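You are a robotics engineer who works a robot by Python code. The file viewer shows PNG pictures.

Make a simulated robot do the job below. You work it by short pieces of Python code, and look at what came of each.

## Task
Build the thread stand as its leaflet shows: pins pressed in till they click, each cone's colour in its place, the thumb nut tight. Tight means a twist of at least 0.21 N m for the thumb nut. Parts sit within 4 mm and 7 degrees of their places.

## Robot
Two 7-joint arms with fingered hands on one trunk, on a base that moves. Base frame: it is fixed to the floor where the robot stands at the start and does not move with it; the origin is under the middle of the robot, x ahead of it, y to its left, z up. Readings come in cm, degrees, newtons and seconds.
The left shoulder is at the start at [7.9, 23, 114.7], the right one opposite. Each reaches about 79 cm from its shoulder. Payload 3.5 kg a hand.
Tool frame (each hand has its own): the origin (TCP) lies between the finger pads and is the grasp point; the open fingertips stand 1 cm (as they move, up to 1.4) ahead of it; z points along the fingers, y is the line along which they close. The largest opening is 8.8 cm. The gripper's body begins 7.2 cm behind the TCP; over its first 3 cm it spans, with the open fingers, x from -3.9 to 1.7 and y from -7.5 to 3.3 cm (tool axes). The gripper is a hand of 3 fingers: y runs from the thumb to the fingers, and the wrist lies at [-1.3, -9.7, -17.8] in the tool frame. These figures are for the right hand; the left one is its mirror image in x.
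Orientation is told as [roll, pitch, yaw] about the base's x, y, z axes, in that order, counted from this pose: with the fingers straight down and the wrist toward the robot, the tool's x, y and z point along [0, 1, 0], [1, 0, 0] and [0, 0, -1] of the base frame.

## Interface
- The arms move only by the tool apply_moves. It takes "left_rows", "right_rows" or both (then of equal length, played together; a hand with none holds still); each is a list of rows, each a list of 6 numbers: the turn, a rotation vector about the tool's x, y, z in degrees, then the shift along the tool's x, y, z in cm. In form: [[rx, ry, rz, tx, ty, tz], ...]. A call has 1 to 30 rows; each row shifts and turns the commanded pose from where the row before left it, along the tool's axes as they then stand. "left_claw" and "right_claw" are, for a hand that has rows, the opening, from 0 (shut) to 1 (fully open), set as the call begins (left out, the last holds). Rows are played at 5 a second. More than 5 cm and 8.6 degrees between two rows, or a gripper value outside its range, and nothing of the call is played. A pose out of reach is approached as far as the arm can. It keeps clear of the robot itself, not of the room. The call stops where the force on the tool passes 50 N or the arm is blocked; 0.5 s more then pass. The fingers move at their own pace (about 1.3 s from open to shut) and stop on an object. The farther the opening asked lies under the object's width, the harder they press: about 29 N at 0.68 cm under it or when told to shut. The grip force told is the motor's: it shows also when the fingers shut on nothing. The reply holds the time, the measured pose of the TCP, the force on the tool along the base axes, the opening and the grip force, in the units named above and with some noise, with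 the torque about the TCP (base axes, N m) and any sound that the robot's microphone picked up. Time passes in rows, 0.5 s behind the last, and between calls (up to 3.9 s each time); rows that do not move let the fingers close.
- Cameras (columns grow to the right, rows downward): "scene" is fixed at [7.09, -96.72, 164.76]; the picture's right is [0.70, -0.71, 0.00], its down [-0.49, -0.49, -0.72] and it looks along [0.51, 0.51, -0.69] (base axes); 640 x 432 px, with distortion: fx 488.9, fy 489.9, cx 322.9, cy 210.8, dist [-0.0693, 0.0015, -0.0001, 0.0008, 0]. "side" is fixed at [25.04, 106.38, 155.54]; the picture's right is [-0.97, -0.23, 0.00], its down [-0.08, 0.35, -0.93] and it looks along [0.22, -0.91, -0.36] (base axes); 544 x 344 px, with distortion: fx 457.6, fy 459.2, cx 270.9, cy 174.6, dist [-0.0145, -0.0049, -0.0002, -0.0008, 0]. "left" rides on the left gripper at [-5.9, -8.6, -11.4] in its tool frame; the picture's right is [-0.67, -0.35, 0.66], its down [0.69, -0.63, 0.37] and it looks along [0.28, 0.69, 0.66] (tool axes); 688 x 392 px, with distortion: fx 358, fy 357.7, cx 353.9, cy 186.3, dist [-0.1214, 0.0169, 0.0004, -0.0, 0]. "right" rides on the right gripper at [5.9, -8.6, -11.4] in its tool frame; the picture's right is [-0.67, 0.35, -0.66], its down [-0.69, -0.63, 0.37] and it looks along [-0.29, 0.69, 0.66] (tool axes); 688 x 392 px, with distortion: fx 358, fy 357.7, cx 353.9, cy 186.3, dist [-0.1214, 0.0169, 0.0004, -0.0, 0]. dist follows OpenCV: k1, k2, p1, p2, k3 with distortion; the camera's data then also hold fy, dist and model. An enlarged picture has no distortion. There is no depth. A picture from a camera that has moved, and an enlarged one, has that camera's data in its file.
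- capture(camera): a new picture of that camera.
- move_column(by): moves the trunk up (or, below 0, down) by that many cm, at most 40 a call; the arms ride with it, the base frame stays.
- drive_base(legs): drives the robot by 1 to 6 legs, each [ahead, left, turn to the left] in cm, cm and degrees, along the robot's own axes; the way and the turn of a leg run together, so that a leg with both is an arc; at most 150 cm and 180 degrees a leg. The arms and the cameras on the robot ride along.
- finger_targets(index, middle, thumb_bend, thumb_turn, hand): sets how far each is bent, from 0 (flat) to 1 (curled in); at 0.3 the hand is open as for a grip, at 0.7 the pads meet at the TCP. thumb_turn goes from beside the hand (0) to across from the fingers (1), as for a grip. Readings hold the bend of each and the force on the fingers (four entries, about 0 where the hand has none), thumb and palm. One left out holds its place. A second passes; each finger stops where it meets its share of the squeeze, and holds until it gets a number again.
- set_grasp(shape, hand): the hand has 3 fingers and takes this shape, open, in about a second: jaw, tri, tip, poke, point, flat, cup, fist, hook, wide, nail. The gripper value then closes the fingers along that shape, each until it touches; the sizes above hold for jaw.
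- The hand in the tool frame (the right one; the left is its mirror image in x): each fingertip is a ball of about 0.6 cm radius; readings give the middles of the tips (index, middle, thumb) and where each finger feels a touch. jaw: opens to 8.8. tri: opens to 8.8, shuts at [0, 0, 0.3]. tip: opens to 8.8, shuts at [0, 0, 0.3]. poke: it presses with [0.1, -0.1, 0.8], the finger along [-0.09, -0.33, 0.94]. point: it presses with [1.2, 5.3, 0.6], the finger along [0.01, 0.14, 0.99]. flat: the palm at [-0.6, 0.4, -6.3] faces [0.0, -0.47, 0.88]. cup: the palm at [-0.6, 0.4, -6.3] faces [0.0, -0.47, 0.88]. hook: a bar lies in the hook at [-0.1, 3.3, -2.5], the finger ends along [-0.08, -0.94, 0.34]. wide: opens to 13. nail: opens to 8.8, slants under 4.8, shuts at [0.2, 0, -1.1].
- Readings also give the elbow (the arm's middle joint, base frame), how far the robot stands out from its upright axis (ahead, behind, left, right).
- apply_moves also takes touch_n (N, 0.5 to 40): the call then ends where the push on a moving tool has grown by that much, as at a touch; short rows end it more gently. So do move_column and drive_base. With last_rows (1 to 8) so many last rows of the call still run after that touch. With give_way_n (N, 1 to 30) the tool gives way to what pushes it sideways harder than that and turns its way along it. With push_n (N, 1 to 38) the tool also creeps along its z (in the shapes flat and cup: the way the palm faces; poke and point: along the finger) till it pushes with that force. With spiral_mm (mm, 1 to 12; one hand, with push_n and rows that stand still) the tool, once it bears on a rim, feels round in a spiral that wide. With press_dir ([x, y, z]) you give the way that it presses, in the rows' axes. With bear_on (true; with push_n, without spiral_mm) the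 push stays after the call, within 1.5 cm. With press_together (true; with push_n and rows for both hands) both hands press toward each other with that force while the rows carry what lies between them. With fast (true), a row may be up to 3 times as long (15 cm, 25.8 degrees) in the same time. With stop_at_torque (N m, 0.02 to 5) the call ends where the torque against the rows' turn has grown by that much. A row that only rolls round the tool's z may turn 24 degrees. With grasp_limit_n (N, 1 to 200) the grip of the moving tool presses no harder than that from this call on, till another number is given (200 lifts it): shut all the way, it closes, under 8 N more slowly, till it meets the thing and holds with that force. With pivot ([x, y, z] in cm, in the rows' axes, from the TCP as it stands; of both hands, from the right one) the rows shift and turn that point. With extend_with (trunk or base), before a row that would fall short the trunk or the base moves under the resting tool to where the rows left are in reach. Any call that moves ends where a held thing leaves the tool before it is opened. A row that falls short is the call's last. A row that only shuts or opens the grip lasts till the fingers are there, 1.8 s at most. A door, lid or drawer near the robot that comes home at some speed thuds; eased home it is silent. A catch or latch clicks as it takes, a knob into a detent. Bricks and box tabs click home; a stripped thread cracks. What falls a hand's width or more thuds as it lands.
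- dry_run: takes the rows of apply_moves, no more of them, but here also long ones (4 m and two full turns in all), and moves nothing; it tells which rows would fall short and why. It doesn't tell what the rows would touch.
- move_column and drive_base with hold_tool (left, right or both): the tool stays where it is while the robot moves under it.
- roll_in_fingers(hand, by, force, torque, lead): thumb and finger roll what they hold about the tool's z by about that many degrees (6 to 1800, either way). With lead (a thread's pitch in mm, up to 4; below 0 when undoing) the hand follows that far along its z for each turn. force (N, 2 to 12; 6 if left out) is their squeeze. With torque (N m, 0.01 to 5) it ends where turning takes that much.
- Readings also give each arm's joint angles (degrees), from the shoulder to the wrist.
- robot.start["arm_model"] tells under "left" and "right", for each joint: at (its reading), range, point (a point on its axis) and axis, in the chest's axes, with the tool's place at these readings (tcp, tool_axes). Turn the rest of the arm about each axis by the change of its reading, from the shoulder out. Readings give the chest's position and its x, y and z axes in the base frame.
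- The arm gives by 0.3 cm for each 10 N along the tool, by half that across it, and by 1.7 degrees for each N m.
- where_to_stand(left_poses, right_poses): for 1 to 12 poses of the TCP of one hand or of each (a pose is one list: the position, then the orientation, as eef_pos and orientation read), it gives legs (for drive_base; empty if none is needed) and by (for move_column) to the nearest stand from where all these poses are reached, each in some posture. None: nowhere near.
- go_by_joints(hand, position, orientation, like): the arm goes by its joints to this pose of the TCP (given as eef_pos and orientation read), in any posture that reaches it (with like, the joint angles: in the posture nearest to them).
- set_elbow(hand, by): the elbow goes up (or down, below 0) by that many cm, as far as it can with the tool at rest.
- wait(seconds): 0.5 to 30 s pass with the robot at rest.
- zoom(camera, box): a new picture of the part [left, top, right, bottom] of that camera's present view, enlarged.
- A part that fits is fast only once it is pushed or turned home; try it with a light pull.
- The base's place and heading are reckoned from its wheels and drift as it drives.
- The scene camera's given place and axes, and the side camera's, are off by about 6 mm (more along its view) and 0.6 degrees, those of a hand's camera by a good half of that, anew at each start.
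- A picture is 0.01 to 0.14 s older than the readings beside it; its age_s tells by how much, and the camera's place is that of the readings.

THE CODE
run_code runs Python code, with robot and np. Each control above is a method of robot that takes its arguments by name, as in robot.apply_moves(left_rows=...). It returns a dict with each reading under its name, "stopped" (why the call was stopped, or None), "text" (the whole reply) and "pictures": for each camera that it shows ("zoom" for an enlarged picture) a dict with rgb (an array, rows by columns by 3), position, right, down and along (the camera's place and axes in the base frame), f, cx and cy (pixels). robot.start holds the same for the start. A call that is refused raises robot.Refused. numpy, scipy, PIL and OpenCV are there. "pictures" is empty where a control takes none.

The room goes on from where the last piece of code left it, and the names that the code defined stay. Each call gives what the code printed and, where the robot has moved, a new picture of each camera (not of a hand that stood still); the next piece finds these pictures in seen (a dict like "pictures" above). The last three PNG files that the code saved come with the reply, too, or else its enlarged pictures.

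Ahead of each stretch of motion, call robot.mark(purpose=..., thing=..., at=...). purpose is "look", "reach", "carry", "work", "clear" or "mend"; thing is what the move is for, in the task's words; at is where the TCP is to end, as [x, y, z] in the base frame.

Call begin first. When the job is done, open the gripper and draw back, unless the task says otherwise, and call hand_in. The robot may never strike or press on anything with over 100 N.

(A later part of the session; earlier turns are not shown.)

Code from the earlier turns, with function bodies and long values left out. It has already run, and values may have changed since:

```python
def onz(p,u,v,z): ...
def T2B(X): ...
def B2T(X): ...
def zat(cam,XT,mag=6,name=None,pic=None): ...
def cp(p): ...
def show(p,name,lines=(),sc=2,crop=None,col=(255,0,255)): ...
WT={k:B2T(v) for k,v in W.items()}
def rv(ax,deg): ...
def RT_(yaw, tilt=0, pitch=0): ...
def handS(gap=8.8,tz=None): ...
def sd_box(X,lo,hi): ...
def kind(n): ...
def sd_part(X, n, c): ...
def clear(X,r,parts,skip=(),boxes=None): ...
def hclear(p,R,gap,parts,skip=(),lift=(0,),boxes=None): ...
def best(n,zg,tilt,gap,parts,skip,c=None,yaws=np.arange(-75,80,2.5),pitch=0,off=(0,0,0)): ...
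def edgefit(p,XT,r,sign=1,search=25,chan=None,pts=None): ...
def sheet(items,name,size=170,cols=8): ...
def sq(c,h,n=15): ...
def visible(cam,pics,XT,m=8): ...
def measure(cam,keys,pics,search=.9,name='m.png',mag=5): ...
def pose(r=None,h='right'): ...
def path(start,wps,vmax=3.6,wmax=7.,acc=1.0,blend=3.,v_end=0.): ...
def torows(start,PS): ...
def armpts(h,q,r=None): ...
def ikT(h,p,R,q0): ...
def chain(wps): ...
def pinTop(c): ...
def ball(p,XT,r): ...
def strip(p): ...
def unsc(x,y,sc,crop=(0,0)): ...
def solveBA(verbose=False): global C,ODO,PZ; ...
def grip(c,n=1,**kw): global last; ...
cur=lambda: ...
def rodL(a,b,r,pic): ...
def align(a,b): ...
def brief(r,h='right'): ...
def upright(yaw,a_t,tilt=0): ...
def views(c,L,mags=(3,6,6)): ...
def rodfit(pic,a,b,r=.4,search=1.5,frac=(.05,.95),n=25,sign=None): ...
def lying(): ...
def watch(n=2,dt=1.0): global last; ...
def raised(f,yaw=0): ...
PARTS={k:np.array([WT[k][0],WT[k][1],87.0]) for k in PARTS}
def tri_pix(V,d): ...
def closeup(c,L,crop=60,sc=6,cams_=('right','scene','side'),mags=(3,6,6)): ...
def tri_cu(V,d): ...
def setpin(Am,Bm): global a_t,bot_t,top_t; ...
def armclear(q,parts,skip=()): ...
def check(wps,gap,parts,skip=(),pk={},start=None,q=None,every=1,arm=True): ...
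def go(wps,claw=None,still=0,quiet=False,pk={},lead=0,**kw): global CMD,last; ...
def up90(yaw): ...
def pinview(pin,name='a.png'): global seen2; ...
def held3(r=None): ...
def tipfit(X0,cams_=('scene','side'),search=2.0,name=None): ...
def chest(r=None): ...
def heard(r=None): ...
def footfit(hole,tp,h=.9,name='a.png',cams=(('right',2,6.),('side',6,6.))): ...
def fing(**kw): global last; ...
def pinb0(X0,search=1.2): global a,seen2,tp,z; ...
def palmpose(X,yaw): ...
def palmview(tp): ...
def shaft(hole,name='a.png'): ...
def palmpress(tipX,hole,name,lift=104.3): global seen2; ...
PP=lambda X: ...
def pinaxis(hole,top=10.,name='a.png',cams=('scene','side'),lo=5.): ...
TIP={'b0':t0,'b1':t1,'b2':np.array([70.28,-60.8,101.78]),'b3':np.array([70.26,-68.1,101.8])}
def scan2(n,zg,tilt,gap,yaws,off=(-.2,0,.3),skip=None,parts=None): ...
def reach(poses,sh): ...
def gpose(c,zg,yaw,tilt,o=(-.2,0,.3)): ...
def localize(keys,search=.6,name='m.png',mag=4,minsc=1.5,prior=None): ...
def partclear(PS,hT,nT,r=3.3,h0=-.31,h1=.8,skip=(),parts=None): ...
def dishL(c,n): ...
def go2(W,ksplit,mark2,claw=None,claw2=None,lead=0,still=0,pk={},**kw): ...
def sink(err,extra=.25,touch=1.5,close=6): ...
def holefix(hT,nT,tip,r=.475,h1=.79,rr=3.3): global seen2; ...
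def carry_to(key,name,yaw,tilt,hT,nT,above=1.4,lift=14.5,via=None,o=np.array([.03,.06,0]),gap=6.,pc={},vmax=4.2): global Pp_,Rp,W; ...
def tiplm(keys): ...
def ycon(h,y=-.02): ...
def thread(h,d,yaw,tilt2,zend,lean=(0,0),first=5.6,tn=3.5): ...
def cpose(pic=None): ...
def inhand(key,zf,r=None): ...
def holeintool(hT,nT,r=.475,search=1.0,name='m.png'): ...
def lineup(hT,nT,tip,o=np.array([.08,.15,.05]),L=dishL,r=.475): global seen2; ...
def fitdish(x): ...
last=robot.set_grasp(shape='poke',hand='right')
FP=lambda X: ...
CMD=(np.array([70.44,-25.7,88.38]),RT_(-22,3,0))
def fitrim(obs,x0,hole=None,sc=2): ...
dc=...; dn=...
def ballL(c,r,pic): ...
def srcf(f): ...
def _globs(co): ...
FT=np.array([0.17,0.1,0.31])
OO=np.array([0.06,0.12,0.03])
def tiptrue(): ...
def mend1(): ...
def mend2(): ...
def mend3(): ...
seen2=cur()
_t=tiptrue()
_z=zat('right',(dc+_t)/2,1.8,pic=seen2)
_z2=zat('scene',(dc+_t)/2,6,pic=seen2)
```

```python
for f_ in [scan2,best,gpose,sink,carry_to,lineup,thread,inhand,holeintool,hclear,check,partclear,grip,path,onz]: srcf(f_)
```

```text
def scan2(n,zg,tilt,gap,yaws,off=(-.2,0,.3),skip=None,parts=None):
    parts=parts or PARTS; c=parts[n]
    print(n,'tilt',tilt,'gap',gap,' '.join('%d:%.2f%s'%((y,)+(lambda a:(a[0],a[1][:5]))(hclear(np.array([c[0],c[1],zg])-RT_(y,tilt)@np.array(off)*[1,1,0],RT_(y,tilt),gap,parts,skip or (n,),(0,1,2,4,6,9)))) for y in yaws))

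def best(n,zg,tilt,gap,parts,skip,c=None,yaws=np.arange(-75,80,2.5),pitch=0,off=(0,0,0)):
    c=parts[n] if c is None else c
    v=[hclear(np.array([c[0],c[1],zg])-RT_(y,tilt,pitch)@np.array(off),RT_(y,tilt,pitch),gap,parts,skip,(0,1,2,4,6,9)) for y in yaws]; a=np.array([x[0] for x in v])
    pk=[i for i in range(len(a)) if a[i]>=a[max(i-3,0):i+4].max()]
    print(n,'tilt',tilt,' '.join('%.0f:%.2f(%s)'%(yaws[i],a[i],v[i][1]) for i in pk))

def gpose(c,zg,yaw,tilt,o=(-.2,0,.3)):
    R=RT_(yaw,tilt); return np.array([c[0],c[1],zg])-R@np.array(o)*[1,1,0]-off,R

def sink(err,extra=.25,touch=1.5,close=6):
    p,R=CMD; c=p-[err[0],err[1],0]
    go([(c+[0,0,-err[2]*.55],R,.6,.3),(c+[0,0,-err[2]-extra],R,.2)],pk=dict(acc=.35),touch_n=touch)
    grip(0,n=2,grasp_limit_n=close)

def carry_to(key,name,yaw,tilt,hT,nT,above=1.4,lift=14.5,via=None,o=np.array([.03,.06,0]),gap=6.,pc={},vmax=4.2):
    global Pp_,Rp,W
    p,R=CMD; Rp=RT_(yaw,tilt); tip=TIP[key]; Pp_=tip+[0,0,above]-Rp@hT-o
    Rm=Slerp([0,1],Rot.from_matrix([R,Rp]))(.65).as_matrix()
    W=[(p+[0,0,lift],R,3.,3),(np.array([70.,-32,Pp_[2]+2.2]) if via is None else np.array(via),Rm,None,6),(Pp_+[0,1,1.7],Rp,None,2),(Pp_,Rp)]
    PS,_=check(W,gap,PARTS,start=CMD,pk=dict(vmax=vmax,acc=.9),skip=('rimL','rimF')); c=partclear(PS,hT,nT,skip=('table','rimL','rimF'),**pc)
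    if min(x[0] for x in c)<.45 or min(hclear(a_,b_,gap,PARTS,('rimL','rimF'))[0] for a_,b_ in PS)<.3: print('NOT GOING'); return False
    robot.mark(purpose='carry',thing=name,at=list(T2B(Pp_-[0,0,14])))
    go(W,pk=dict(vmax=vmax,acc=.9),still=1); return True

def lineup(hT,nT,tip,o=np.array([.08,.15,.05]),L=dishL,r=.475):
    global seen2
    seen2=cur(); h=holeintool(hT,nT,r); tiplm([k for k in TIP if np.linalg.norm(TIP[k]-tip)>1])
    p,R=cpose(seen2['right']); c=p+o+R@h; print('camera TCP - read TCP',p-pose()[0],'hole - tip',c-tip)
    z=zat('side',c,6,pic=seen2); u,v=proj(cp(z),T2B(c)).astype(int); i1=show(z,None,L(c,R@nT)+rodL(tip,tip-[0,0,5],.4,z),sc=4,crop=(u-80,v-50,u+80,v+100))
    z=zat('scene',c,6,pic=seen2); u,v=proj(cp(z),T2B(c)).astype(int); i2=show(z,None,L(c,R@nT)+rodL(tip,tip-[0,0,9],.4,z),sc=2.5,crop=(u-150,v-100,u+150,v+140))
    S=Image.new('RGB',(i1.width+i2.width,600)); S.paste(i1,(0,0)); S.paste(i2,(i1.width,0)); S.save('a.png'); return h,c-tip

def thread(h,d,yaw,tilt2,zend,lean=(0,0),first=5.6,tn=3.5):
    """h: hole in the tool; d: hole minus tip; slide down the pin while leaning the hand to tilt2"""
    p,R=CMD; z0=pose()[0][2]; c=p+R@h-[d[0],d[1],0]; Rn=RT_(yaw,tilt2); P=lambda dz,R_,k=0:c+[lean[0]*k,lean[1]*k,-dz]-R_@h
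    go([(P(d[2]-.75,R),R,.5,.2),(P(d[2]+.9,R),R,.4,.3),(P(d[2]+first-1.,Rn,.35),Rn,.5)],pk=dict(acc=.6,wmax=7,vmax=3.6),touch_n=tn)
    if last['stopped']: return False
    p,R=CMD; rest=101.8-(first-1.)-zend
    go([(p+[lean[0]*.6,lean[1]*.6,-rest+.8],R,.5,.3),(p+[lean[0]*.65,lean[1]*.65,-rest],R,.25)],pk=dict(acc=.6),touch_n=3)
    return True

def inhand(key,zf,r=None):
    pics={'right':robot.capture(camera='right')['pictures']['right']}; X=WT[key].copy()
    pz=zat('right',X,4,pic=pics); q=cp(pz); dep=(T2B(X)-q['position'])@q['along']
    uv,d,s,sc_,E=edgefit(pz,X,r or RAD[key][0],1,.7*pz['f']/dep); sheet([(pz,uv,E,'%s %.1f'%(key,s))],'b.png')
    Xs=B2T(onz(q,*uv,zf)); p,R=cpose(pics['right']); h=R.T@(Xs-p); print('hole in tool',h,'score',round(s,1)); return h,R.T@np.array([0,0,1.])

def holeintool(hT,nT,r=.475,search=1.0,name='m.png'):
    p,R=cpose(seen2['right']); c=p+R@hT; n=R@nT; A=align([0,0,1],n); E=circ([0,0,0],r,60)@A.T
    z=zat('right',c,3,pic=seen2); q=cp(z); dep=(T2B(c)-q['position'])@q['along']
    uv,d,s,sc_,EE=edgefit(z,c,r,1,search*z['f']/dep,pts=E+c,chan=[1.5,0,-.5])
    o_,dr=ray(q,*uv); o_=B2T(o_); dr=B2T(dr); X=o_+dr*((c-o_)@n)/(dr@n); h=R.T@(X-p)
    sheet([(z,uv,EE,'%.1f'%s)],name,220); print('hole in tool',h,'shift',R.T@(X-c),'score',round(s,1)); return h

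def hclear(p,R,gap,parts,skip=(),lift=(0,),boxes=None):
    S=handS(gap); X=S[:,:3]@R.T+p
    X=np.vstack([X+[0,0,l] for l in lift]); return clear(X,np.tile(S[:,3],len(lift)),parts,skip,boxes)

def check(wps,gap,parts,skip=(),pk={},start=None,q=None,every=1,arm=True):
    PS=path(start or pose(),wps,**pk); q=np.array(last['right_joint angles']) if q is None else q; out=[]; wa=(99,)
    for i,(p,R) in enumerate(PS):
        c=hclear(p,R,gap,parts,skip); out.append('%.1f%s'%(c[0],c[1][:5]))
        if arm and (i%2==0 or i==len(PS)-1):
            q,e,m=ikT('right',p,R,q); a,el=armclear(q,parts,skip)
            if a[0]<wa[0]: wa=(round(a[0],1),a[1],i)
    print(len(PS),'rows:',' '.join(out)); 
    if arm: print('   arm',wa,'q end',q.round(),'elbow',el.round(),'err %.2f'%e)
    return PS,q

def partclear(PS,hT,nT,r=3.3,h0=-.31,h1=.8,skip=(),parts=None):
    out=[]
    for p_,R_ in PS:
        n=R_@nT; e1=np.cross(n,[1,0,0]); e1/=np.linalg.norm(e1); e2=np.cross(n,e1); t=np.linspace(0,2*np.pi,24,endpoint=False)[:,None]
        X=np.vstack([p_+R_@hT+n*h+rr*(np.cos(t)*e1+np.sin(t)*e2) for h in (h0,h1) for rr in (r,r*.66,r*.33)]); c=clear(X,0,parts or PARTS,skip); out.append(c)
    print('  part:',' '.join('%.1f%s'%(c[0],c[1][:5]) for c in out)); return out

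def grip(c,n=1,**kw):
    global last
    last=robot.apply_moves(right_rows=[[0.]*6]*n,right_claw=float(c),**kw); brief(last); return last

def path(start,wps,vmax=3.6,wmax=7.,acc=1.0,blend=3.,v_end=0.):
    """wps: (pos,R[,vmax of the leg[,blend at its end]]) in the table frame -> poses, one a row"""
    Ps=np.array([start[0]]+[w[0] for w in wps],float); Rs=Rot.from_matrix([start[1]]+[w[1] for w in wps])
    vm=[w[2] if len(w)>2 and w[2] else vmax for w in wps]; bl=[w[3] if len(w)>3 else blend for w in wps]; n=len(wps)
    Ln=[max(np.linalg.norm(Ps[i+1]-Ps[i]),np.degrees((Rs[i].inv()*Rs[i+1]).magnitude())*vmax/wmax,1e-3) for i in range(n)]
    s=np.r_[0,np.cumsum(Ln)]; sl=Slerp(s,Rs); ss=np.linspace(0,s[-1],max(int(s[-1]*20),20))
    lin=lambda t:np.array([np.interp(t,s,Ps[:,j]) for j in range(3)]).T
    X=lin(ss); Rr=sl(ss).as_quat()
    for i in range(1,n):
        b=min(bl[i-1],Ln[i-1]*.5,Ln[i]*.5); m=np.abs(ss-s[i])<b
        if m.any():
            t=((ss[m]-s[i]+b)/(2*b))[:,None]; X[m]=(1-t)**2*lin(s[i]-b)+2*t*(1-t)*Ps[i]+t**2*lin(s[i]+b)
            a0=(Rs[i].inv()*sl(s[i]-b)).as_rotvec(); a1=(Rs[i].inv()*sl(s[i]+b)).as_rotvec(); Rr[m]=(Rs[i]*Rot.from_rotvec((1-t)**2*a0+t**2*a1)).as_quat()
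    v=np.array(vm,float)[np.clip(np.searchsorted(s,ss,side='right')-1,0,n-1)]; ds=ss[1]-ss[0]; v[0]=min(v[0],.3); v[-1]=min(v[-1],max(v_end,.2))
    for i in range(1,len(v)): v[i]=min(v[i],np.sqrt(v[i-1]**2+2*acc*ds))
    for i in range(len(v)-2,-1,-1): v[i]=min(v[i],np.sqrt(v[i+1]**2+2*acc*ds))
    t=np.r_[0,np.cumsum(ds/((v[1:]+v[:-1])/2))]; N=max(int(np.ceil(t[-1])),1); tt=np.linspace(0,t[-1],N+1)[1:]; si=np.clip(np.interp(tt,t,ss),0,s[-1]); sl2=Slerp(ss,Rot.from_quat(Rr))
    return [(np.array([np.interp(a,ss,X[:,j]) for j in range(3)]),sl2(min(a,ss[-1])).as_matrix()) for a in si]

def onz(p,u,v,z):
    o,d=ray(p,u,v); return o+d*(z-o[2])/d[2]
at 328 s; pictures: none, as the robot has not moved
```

```python
for f_ in [handS,clear,sd_part,kind,armclear,armpts,chain,ikT,fing,tiplm]: srcf(f_)
_c=B2T(onz(cp(_z),*unsc(598,382,2),87.31-0.03))+OO*[1,1,0]; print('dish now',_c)
for c_ in [(72.4,-22.5),(72.0,-22.5),(72.0,-23),(71.6,-23),(72.4,-23.2),(72.8,-22.6)]:
    print(c_,end=' '); best('x',88.1,2,7.5,PARTS,(),c=np.array(c_+(87,)),off=(-.1,0,0))
```

```text
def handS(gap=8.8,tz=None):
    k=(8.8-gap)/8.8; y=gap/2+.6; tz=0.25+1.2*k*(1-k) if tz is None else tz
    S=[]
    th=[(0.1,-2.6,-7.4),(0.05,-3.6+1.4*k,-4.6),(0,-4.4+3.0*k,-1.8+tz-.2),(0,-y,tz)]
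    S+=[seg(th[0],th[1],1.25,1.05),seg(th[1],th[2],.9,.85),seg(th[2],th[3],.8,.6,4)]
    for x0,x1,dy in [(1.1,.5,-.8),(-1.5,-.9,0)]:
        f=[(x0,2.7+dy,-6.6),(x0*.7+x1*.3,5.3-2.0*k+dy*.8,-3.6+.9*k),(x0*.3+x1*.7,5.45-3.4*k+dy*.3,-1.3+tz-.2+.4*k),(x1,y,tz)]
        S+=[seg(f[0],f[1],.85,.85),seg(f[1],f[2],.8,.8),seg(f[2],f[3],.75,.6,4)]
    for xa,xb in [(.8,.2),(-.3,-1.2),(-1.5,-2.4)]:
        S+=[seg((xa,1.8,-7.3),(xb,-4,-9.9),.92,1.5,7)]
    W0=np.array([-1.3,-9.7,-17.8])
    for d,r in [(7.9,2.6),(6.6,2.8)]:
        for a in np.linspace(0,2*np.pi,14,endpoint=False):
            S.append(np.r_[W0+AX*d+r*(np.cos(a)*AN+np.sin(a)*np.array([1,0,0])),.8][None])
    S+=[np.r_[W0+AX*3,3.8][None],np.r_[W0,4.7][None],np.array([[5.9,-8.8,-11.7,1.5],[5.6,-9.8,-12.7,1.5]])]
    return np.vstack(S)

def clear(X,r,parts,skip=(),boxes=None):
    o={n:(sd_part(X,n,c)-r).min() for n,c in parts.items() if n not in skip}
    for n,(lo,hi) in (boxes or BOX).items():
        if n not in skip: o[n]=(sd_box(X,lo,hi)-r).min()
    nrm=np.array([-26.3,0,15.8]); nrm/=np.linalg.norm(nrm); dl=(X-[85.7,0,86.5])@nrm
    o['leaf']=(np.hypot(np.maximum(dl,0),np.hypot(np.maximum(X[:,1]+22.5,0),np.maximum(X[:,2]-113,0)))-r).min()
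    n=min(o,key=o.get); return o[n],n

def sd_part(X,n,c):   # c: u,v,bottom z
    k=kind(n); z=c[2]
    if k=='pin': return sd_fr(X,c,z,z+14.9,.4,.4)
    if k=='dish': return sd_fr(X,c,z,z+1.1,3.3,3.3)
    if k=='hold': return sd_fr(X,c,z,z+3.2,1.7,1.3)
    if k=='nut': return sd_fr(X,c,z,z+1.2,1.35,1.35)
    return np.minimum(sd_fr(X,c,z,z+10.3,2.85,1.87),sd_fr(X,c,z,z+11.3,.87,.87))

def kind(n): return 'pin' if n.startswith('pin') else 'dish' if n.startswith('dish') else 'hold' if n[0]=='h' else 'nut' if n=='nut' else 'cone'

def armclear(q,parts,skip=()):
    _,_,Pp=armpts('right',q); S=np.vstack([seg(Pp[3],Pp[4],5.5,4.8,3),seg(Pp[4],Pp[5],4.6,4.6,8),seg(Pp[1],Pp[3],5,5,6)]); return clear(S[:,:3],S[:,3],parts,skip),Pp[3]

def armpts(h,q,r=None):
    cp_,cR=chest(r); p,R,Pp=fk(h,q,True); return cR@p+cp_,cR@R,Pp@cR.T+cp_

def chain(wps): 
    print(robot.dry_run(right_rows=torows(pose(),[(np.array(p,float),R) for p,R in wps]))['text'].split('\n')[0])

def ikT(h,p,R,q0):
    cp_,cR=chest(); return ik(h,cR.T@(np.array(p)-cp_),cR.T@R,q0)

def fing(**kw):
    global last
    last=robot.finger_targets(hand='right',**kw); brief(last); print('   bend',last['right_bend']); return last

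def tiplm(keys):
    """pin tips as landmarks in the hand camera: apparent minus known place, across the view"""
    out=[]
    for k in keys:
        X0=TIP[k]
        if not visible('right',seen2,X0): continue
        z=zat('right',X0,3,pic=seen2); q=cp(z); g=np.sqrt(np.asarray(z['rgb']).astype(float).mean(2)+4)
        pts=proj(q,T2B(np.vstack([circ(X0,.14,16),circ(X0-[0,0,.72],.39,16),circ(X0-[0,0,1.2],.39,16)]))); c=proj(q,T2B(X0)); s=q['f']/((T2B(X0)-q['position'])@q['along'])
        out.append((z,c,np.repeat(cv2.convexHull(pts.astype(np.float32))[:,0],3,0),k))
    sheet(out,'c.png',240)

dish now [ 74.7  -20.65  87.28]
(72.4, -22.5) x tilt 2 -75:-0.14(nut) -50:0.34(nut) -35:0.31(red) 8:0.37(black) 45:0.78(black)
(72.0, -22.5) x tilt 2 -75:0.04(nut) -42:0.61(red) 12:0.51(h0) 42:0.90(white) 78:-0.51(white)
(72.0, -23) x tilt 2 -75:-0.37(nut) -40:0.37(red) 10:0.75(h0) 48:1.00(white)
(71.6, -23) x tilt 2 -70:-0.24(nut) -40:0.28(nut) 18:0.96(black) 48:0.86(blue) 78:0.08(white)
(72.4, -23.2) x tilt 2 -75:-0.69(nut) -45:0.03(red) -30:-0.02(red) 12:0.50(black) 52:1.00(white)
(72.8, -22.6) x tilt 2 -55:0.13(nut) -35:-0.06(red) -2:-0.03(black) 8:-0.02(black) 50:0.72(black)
at 328 s; pictures: none, as the robot has not moved
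```

```python
def mend4():
    R=CMD[1]; t=cpose()[0]+R@np.array(last['right_fingertips'][0])+OO; d=CMD[0]-t; print('tip',t)
    a=np.array([t[0]+.05,t[1]+.15,88.06]); b=np.array([69.7,-24.45,88.04])
    robot.mark(purpose='mend',thing='fourth dish',at=list(T2B(b+d)))
    go([(a+d,R,0.3,0.1),(b+d,R,0.8)],touch_n=3)
mend4()
seen2=cur()
_z=zat('right',(71.7,-23,87.3),1.8,pic=seen2); show(_z,'a.png',dishL(np.array([71.7,-23,87.31])-OO,np.array([0,0,1.])),sc=2)
```

```text
tip [ 73.44 -22.82  88.28]
rows 7 miss [-0.06 -0.04 -0.19] [-0.1  0.   0.1]
t 330.0 stop None | T [ 69.43 -24.81  88.02] ori [  2.9  -0.2 -22. ] F [ 0.2 -0.  -0.2] M [-0.01 -0.01 -0.03] gap 0.0 grip 0.1 
   tips [[0.17, -0.16, 0.21], [-0.74, -0.36, -3.93], [0.47, -0.17, -3.38]] ff [0.1, 0.0, 0.0, 0.0, 0.0, 0.0] 
   q [45.9, 56.1, -55.1, 114.6, 58.2, -100.0, 119.6] elbow [ 44. -48. 108.] chest z 119.85
   touch None meanF None
at 330 s; pictures: scene, right, side, a.png
```

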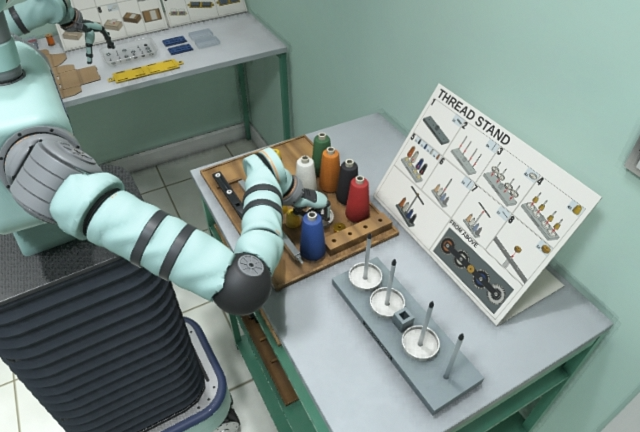

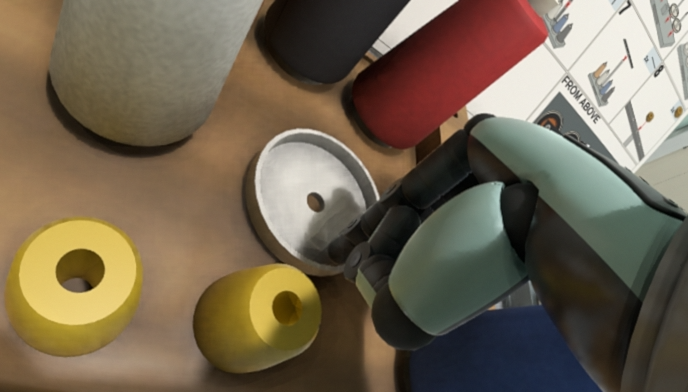

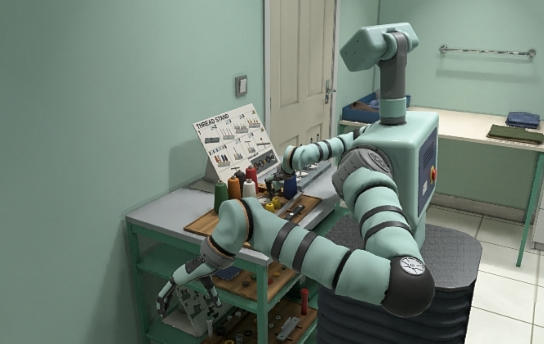

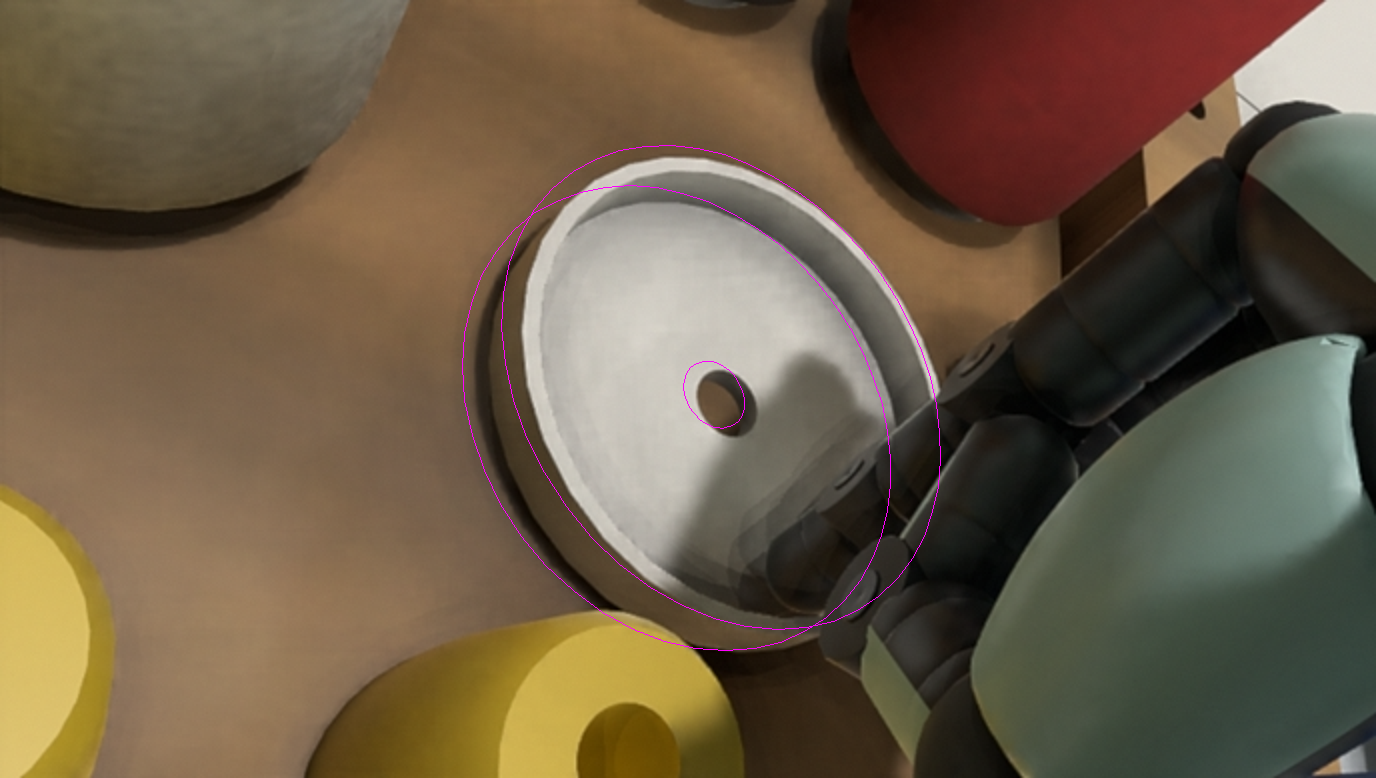

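```python
def mend5():
    global last,CMD
    p,R=CMD; Rn=RT_(18,2); top=np.array([71.45,-23.1,92.3])
    print('jaw clearance',hclear(top,Rn,8.8,PARTS,()))
    W_=[(p+[0.15,0.1,1.8],R,1.0,1.0),(top,Rn)]
    check(W_,2.0,PARTS,start=CMD)
    robot.mark(purpose='reach',thing='fourth dish',at=list(T2B(np.array([71.6,-23.1,88.1]))))
    go(W_,touch_n=4)
    if not last['stopped']:
        last=robot.set_grasp(shape='jaw',hand='right'); brief(last)
mend5()
seen2=cur()
WT['dishA']=np.array([71.6,-23.1,87.31])
print(localize(['h0','h1','h2','nut','black','red','orange']))
_z=zat('right',(71.7,-23,87.3),2.5,pic=seen2); show(_z,'a.png',dishL(WT['dishA']-OO,np.array([0,0,1.])),sc=2)
```

```text
jaw clearance (np.float64(1.049679069539643), 'black')
11 rows: 1.1h0 1.3h0 1.5h0 1.6h0 1.7h0 2.0h0 2.2h0 2.4red 2.5red 2.6red 2.6red
   arm (np.float64(7.0), 'blue', 0) q end [ 49.  63. -52. 110.  69. -68.  62.] elbow [ 44. -49. 112.] err 0.00
rows 11 miss [ 0.04 -0.04  0.08] [ 0.1  0.3 -0.5]
t 332.9 stop None | T [ 71.49 -23.14  92.38] ori [ 2.2  0.2 17.5] F [ 0.1  0.4 -0.3] M [-0.01 -0.02  0.02] gap 0.0 grip 0.0 
   tips [[0.17, -0.16, 0.21], [-0.74, -0.36, -3.93], [0.47, -0.17, -3.38]] ff [0.0, 0.0, 0.1, 0.0, 0.0, 0.0] 
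   q [50.1, 63.6, -52.2, 110.9, 68.8, -68.4, 63.5] elbow [ 44. -49. 112.] chest z 119.85
   touch None meanF None
t 333.8 stop None | T [ 71.47 -23.13  92.41] ori [ 2.2  0.2 17.5] F [-0.1 -0.3 -0.3] M [ 0.01 -0.04  0.06] gap 8.12 grip 0.1 
   tips [[0.49, 4.81, 0.23], [-0.9, 4.73, 0.28], [0.11, -4.67, 0.22]] ff [0.0, 0.1, 0.0, 0.1, 0.0, 0.0] 
   q [50.1, 63.6, -52.2, 111.0, 68.8, -68.5, 63.7] elbow [ 44. -49. 112.] chest z 119.85
   touch None meanF None
h0 [-0.    0.16]; h1 [-0.04  0.13]; h2 [-0.08  0.07]; black [0.1  0.07]; 
  true-reported [ 0.1   0.12 -0.06  0.    0.02 -0.04] sd [0.02 0.02 0.03] res 0.3
[ 0.1   0.12 -0.06]
at 336 s; pictures: scene, right, side, m.png, a.png
```

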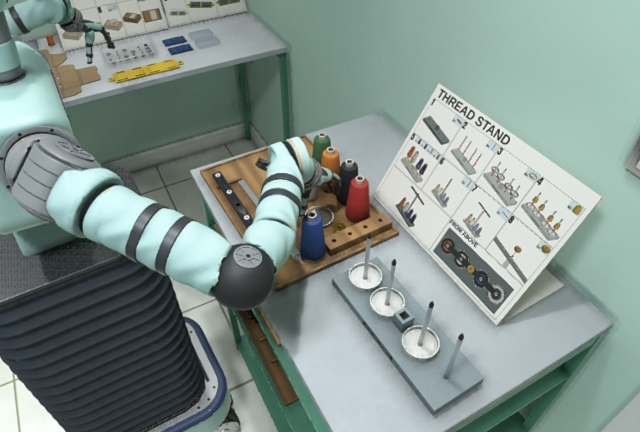

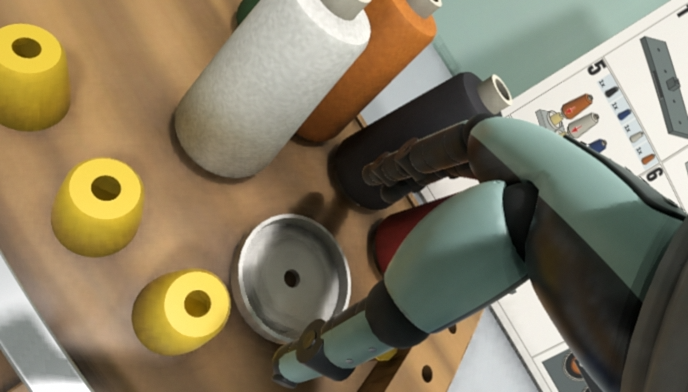

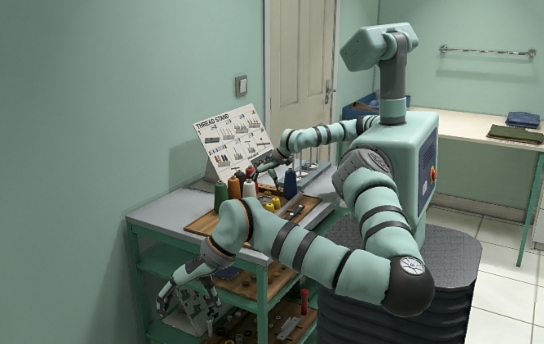

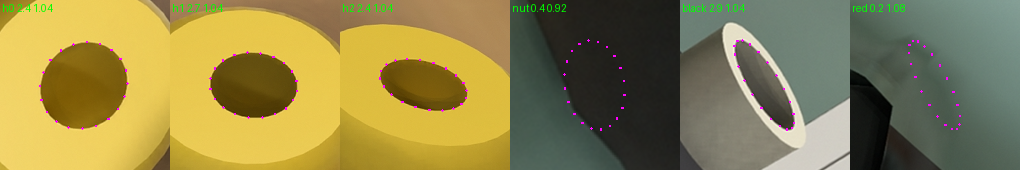

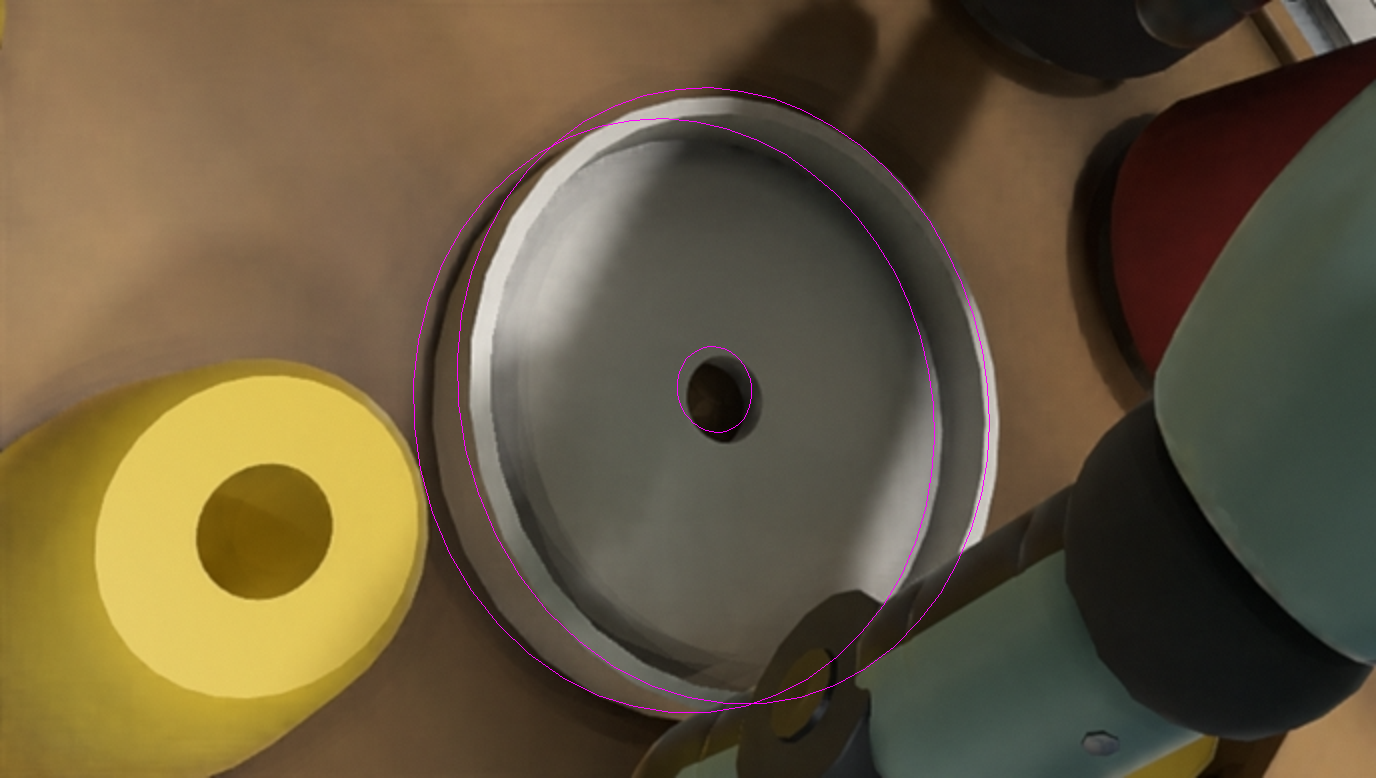

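```python
def relpart(X,r,z=None,search=.6,mag=4,name='m.png',chan=None):
    """hole centre as the hand camera's own data place it (same frame as cpose)"""
    pic=robot.capture(camera='right')['pictures']['right']; pics={'right':pic}
    pz=zat('right',X,mag,pic=pics); q=cp(pz); dep=(T2B(X)-q['position'])@q['along']
    uv,d,s,sc_,E=edgefit(pz,X,r,1,search*pz['f']/dep,chan=chan); sheet([(pz,uv,E,'%.1f %.2f'%(s,sc_))],name,220)
    Xs=B2T(onz(q,*uv,X[2] if z is None else z)); p,R=cpose(pic)
    print('seen at',Xs,'in tool',R.T@(Xs-p),'score',round(s,1),'cpose',p); return Xs,p,R
def dish4a():
    X=B2T(onz(cp(_z),*unsc(724,399,2),87.37)); print(X)
    WT['dishA']=X+[0.1,0.12,-0.06]
    p,R=cpose(); Rn=RT_(18,2); tgt=np.r_[(X-Rn@np.array([-.12,0.03,0.8]))[:2],88.75]
    W_=[(CMD[0]+tgt-p,Rn,1.2)]
    check(W_,7.6,PARTS,start=CMD)
    go(W_,claw=7.6/8.8,touch_n=3)
    return X
_X=dish4a()
_X,_p,_R=relpart(_X,.475)
print(localize(['h0','h1','h2','black'],name=None))
```

```text
[ 71.51 -23.35  87.37]
4 rows: 1.4black 1.4black 1.3black 1.2black
   arm (np.float64(4.2), 'blue', 3) q end [ 46.  61. -53. 107.  63. -64.  61.] elbow [ 43. -49. 110.] err 0.00
rows 4 miss [-0.01 -0.11  0.21] [0.  0.3 0. ]
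t 340.7 stop None | T [ 71.44 -23.39  88.98] ori [ 2.1  0.3 18. ] F [0.  0.2 0.2] M [ 0.02 -0.04 -0.02] gap 7.71 grip 0.0 
   tips [[0.5, 3.84, 0.52], [-0.93, 4.34, 0.23], [0.0, -4.46, 0.28]] ff [0.3, 0.1, 0.0, 0.0, 0.0, 0.0] 
   q [47.6, 62.1, -54.4, 108.3, 63.9, -63.6, 61.7] elbow [ 44. -50. 110.] chest z 119.84
   touch None meanF None
seen at [ 71.39 -23.44  87.37] in tool [-0.04 -0.02  1.45] score 1.8 cpose [ 71.43 -23.44  88.82]
h0 [0.   0.23]; h1 [-0.01  0.21]; black [0.04 0.2 ]; 
  true-reported [ 0.1   0.19  0.05 -0.01  0.01 -0.01] sd [0.03 0.02 0.03] res 0.2
[0.1  0.19 0.05]
at 341 s; pictures: scene, right, side, m.png
```

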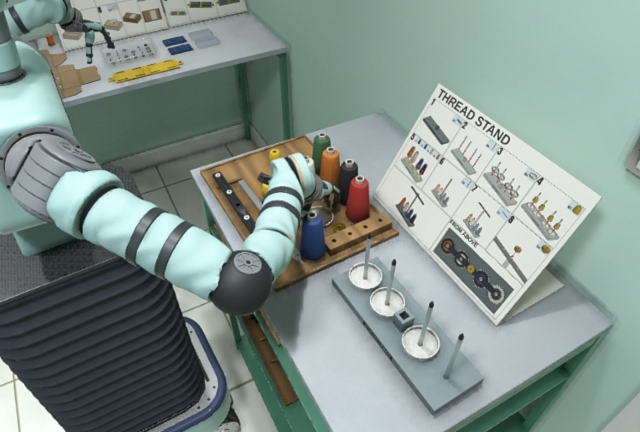

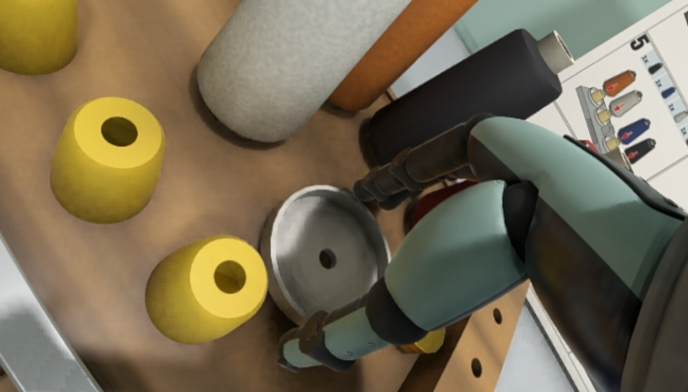

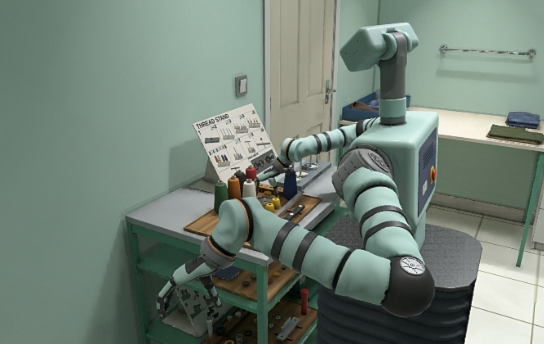

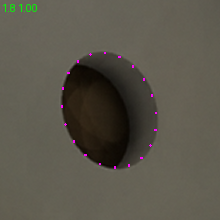

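```python
_r=robot.capture(camera='right'); print([k for k in _r if k.startswith('right')]); print(_r.get('right_fingertips'),_r.get('right_bend'),_r.get('right_finger forces'))
seen2=cur()
_z=zat('right',_X+_R@np.array([0,3.3,-.6]),4,pic=seen2); show(_z,'a.png',[ballL(_p+_R@np.array(t),.6,_z) for t in last['right_fingertips']],sc=2)
print(last['right_bend'])
```

```text
[]
None None None
[0.37, 0.35, 0.36, 0.98]
at 341 s; pictures: a.png
```

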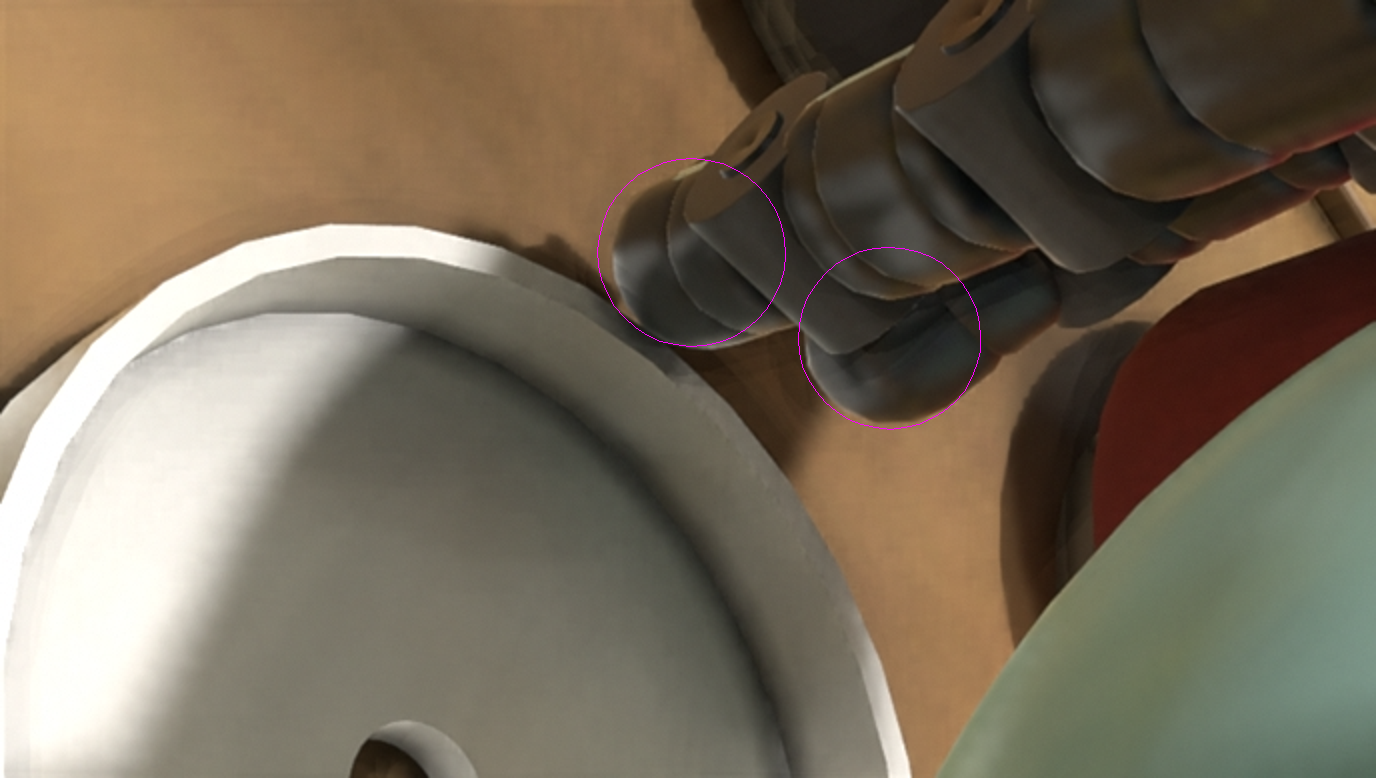

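```python
def dish4b():
    p,R=CMD; c=p+R@np.array([0.08,0.2,0])*[1,1,0]
    go([(c+[0,0,-.3],R,.4,.1),(c+[0,0,-1.0],R,.2)],pk=dict(acc=.35),touch_n=1.5)
    print(cpose()[0])
dish4b()
```

```text
rows 5 miss [ 0.14 -0.02  0.1 ] [0.  0.2 0. ]
t 342.2 stop None | T [ 71.76 -23.19  87.92] ori [ 2.1  0.3 18. ] F [-0.4 -0.   0.3] M [ 0.01 -0.02 -0.02] gap 7.71 grip 0.1 
   tips [[0.47, 4.06, 0.44], [-0.93, 4.34, 0.23], [0.0, -4.46, 0.28]] ff [0.3, 0.0, 0.0, 0.0, 0.0, 0.0] 
   q [47.1, 60.6, -54.9, 106.4, 62.5, -62.6, 61.0] elbow [ 44. -49. 110.] chest z 119.84
   touch None meanF None
[ 71.73 -23.16  87.84]
at 342 s; pictures: scene, right, side
```

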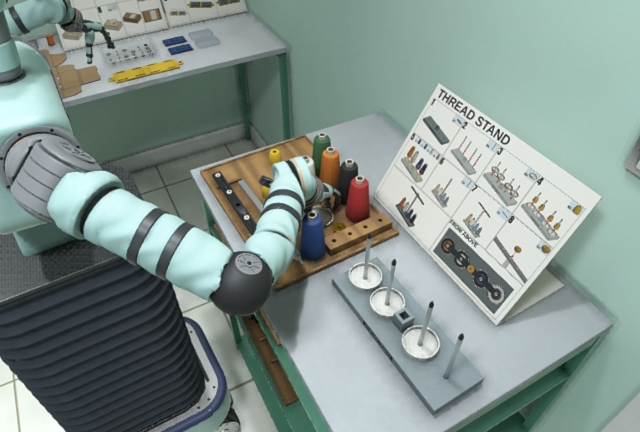

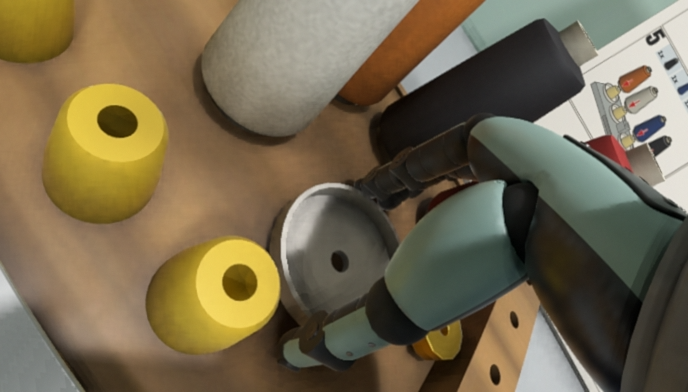

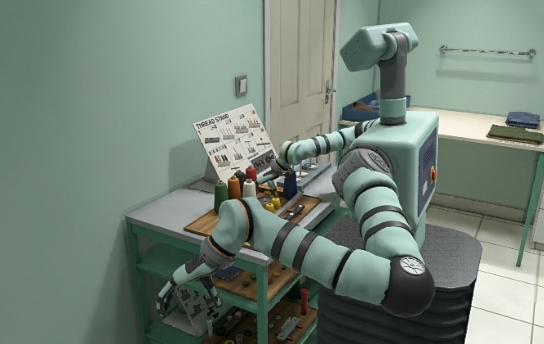

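```python
_X,_p,_R=relpart(np.array([71.4,-23.42,87.3]),.475)
grip(0,n=2,grasp_limit_n=7)
print(last['right_bend'])
_X,_p,_R=relpart(np.array([71.55,-23.35,87.26]),.475,name='a.png')
```

```text
seen at [ 71.49 -23.38  87.3 ] in tool [-0.15 -0.29  0.53] score 1.8 cpose [ 71.73 -23.16  87.84]
t 343.5 stop None | T [ 71.74 -23.2   87.93] ori [ 2.1  0.2 18. ] F [ 0.1 -0.8  1. ] M [-0.   -0.03  0.  ] gap 6.44 grip 7.3 
   tips [[0.51, 4.07, 0.52], [-0.88, 3.82, 0.36], [0.14, -3.47, 0.23]] ff [0.6, 4.7, 0.1, 0.0, 4.8, 0.1] 
   q [47.1, 60.6, -54.9, 106.5, 62.5, -62.6, 61.0] elbow [ 44. -49. 110.] chest z 119.84
   touch [[0.31, 3.69, -0.13], [-0.9, 3.38, 0.42], [0.03, -3.01, 0.24]] meanF [ 0.03 -0.1   0.55]
[0.36, 0.41, 0.45, 0.99]
seen at [ 72.   -23.26  87.26] in tool [-0.21  0.22  0.59] score 1.6 cpose [ 71.73 -23.15  87.86]
at 344 s; pictures: scene, right, side, m.png, a.png
```

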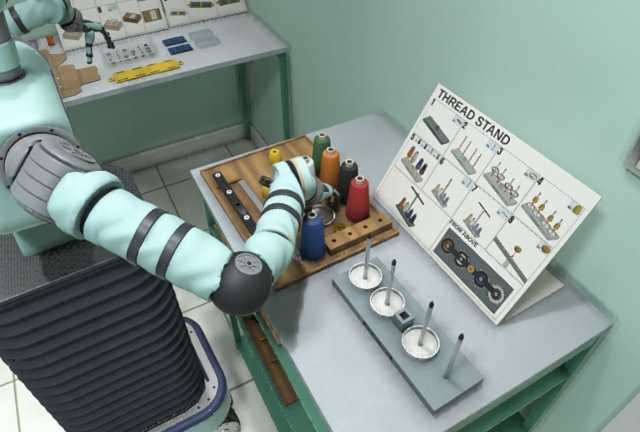

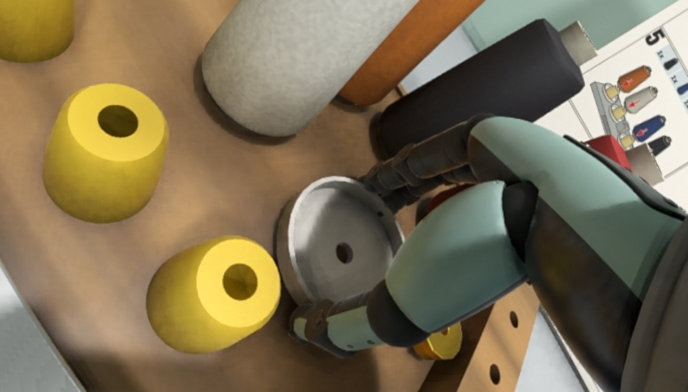

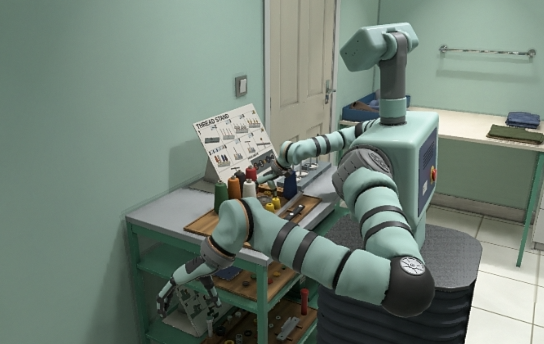

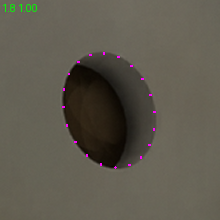

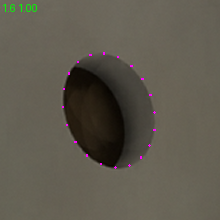

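```python
hT=np.array([-.21,.2,.57]); nT=_R.T@np.array([0,0,1.])
def dish4c():
    p,R=CMD; Rp_=RT_(-18,13); P=TIP['b3']+[0,0,1.4]-Rp_@hT
    chain([(p+[0,0,15],R),(P,Rp_),(P-[0,0,6],RT_(-18,19)),(P-[0,0,14.2],RT_(-18,19))])
    robot.mark(purpose='carry',thing='fourth dish',at=list(T2B(P-[0,0,14])))
    go([(p+[0,0,1.3],R,.6)],pk=dict(acc=.5))
dish4c()
seen2=cur(); _h=holeintool(hT,nT)
```

```text
every row is in reach
rows 3 miss [ 0.03  0.09 -0.01] [0.  0.2 0. ]
t 344.6 stop None | T [ 71.68 -23.08  89.14] ori [ 2.1  0.3 18. ] F [-0.2  0.4  0.3] M [0.05 0.01 0.02] gap 6.28 grip 6.9 
   tips [[0.47, 4.05, 0.46], [-1.01, 3.77, 0.26], [0.02, -3.38, 0.14]] ff [0.5, 4.5, 0.0, 0.0, 5.1, 0.0] 
   q [48.2, 61.5, -54.4, 107.8, 64.3, -64.1, 61.7] elbow [ 44. -49. 111.] chest z 119.84
   touch [[0.31, 3.51, 0.06], [-0.89, 3.41, 0.34], [0.03, -3.05, 0.37]] meanF None
hole in tool [-0.03 -0.05  0.58] shift [ 0.18 -0.25  0.01] score 0.9
at 345 s; pictures: scene, right, side, m.png
```

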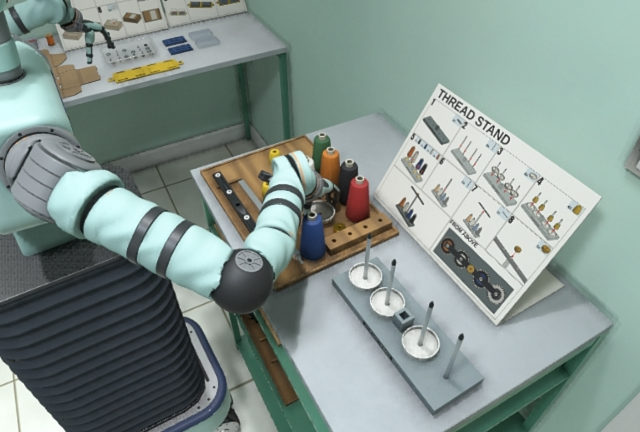

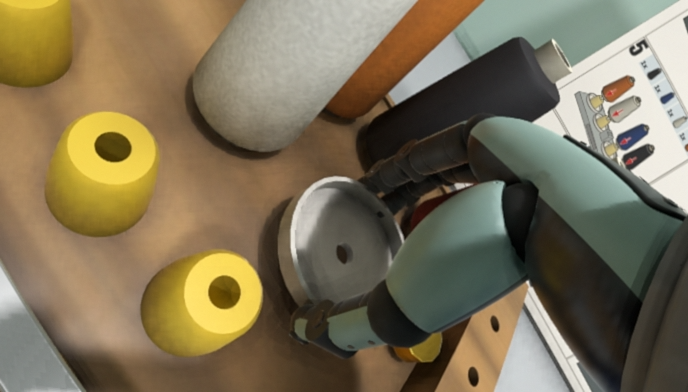

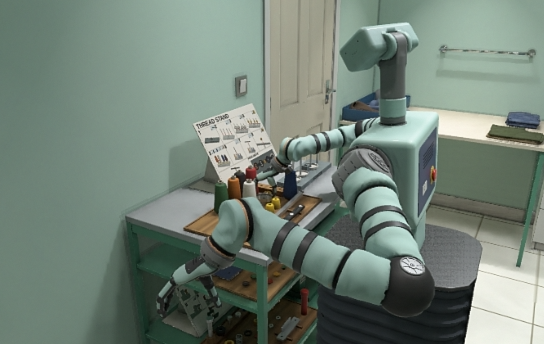

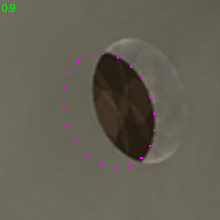

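```python
fing(index=0.55)
seen2=cur()
def dishpic(h,n,name='a.png'):
    p,R=cpose(seen2['right']); c=p+R@h
    z=zat('right',c,2.2,pic=seen2); show(z,name,list(dishL(c,R@n))+[ballL(p+R@np.array(t),.6,z) for t in last['right_fingertips']],sc=2); return z
_z=dishpic(hT,nT)
```

```text
t 345.6 stop None | T [ 71.68 -23.    89.15] ori [ 2.1  0.3 18. ] F [-0.3  0.   0.3] M [-0.01 -0.    0.  ] gap 5.96 grip 4.8 
   tips [[0.53, 4.03, 0.37], [-0.95, 3.9, 0.35], [0.03, -3.36, 0.34]] ff [0.8, 3.9, 0.1, 0.1, 4.8, 0.0] 
   q [48.2, 61.6, -54.4, 108.0, 64.3, -64.2, 61.9] elbow [ 44. -49. 111.] chest z 119.84
   touch [[0.42, 3.5, 0.08], [-0.9, 3.51, 0.39], [-0.1, -2.9, 0.37]] meanF [ 0.   -0.16 -0.25]
   bend [0.38, 0.4, 0.45, 0.99]
at 346 s; pictures: scene, right, side, a.png
```

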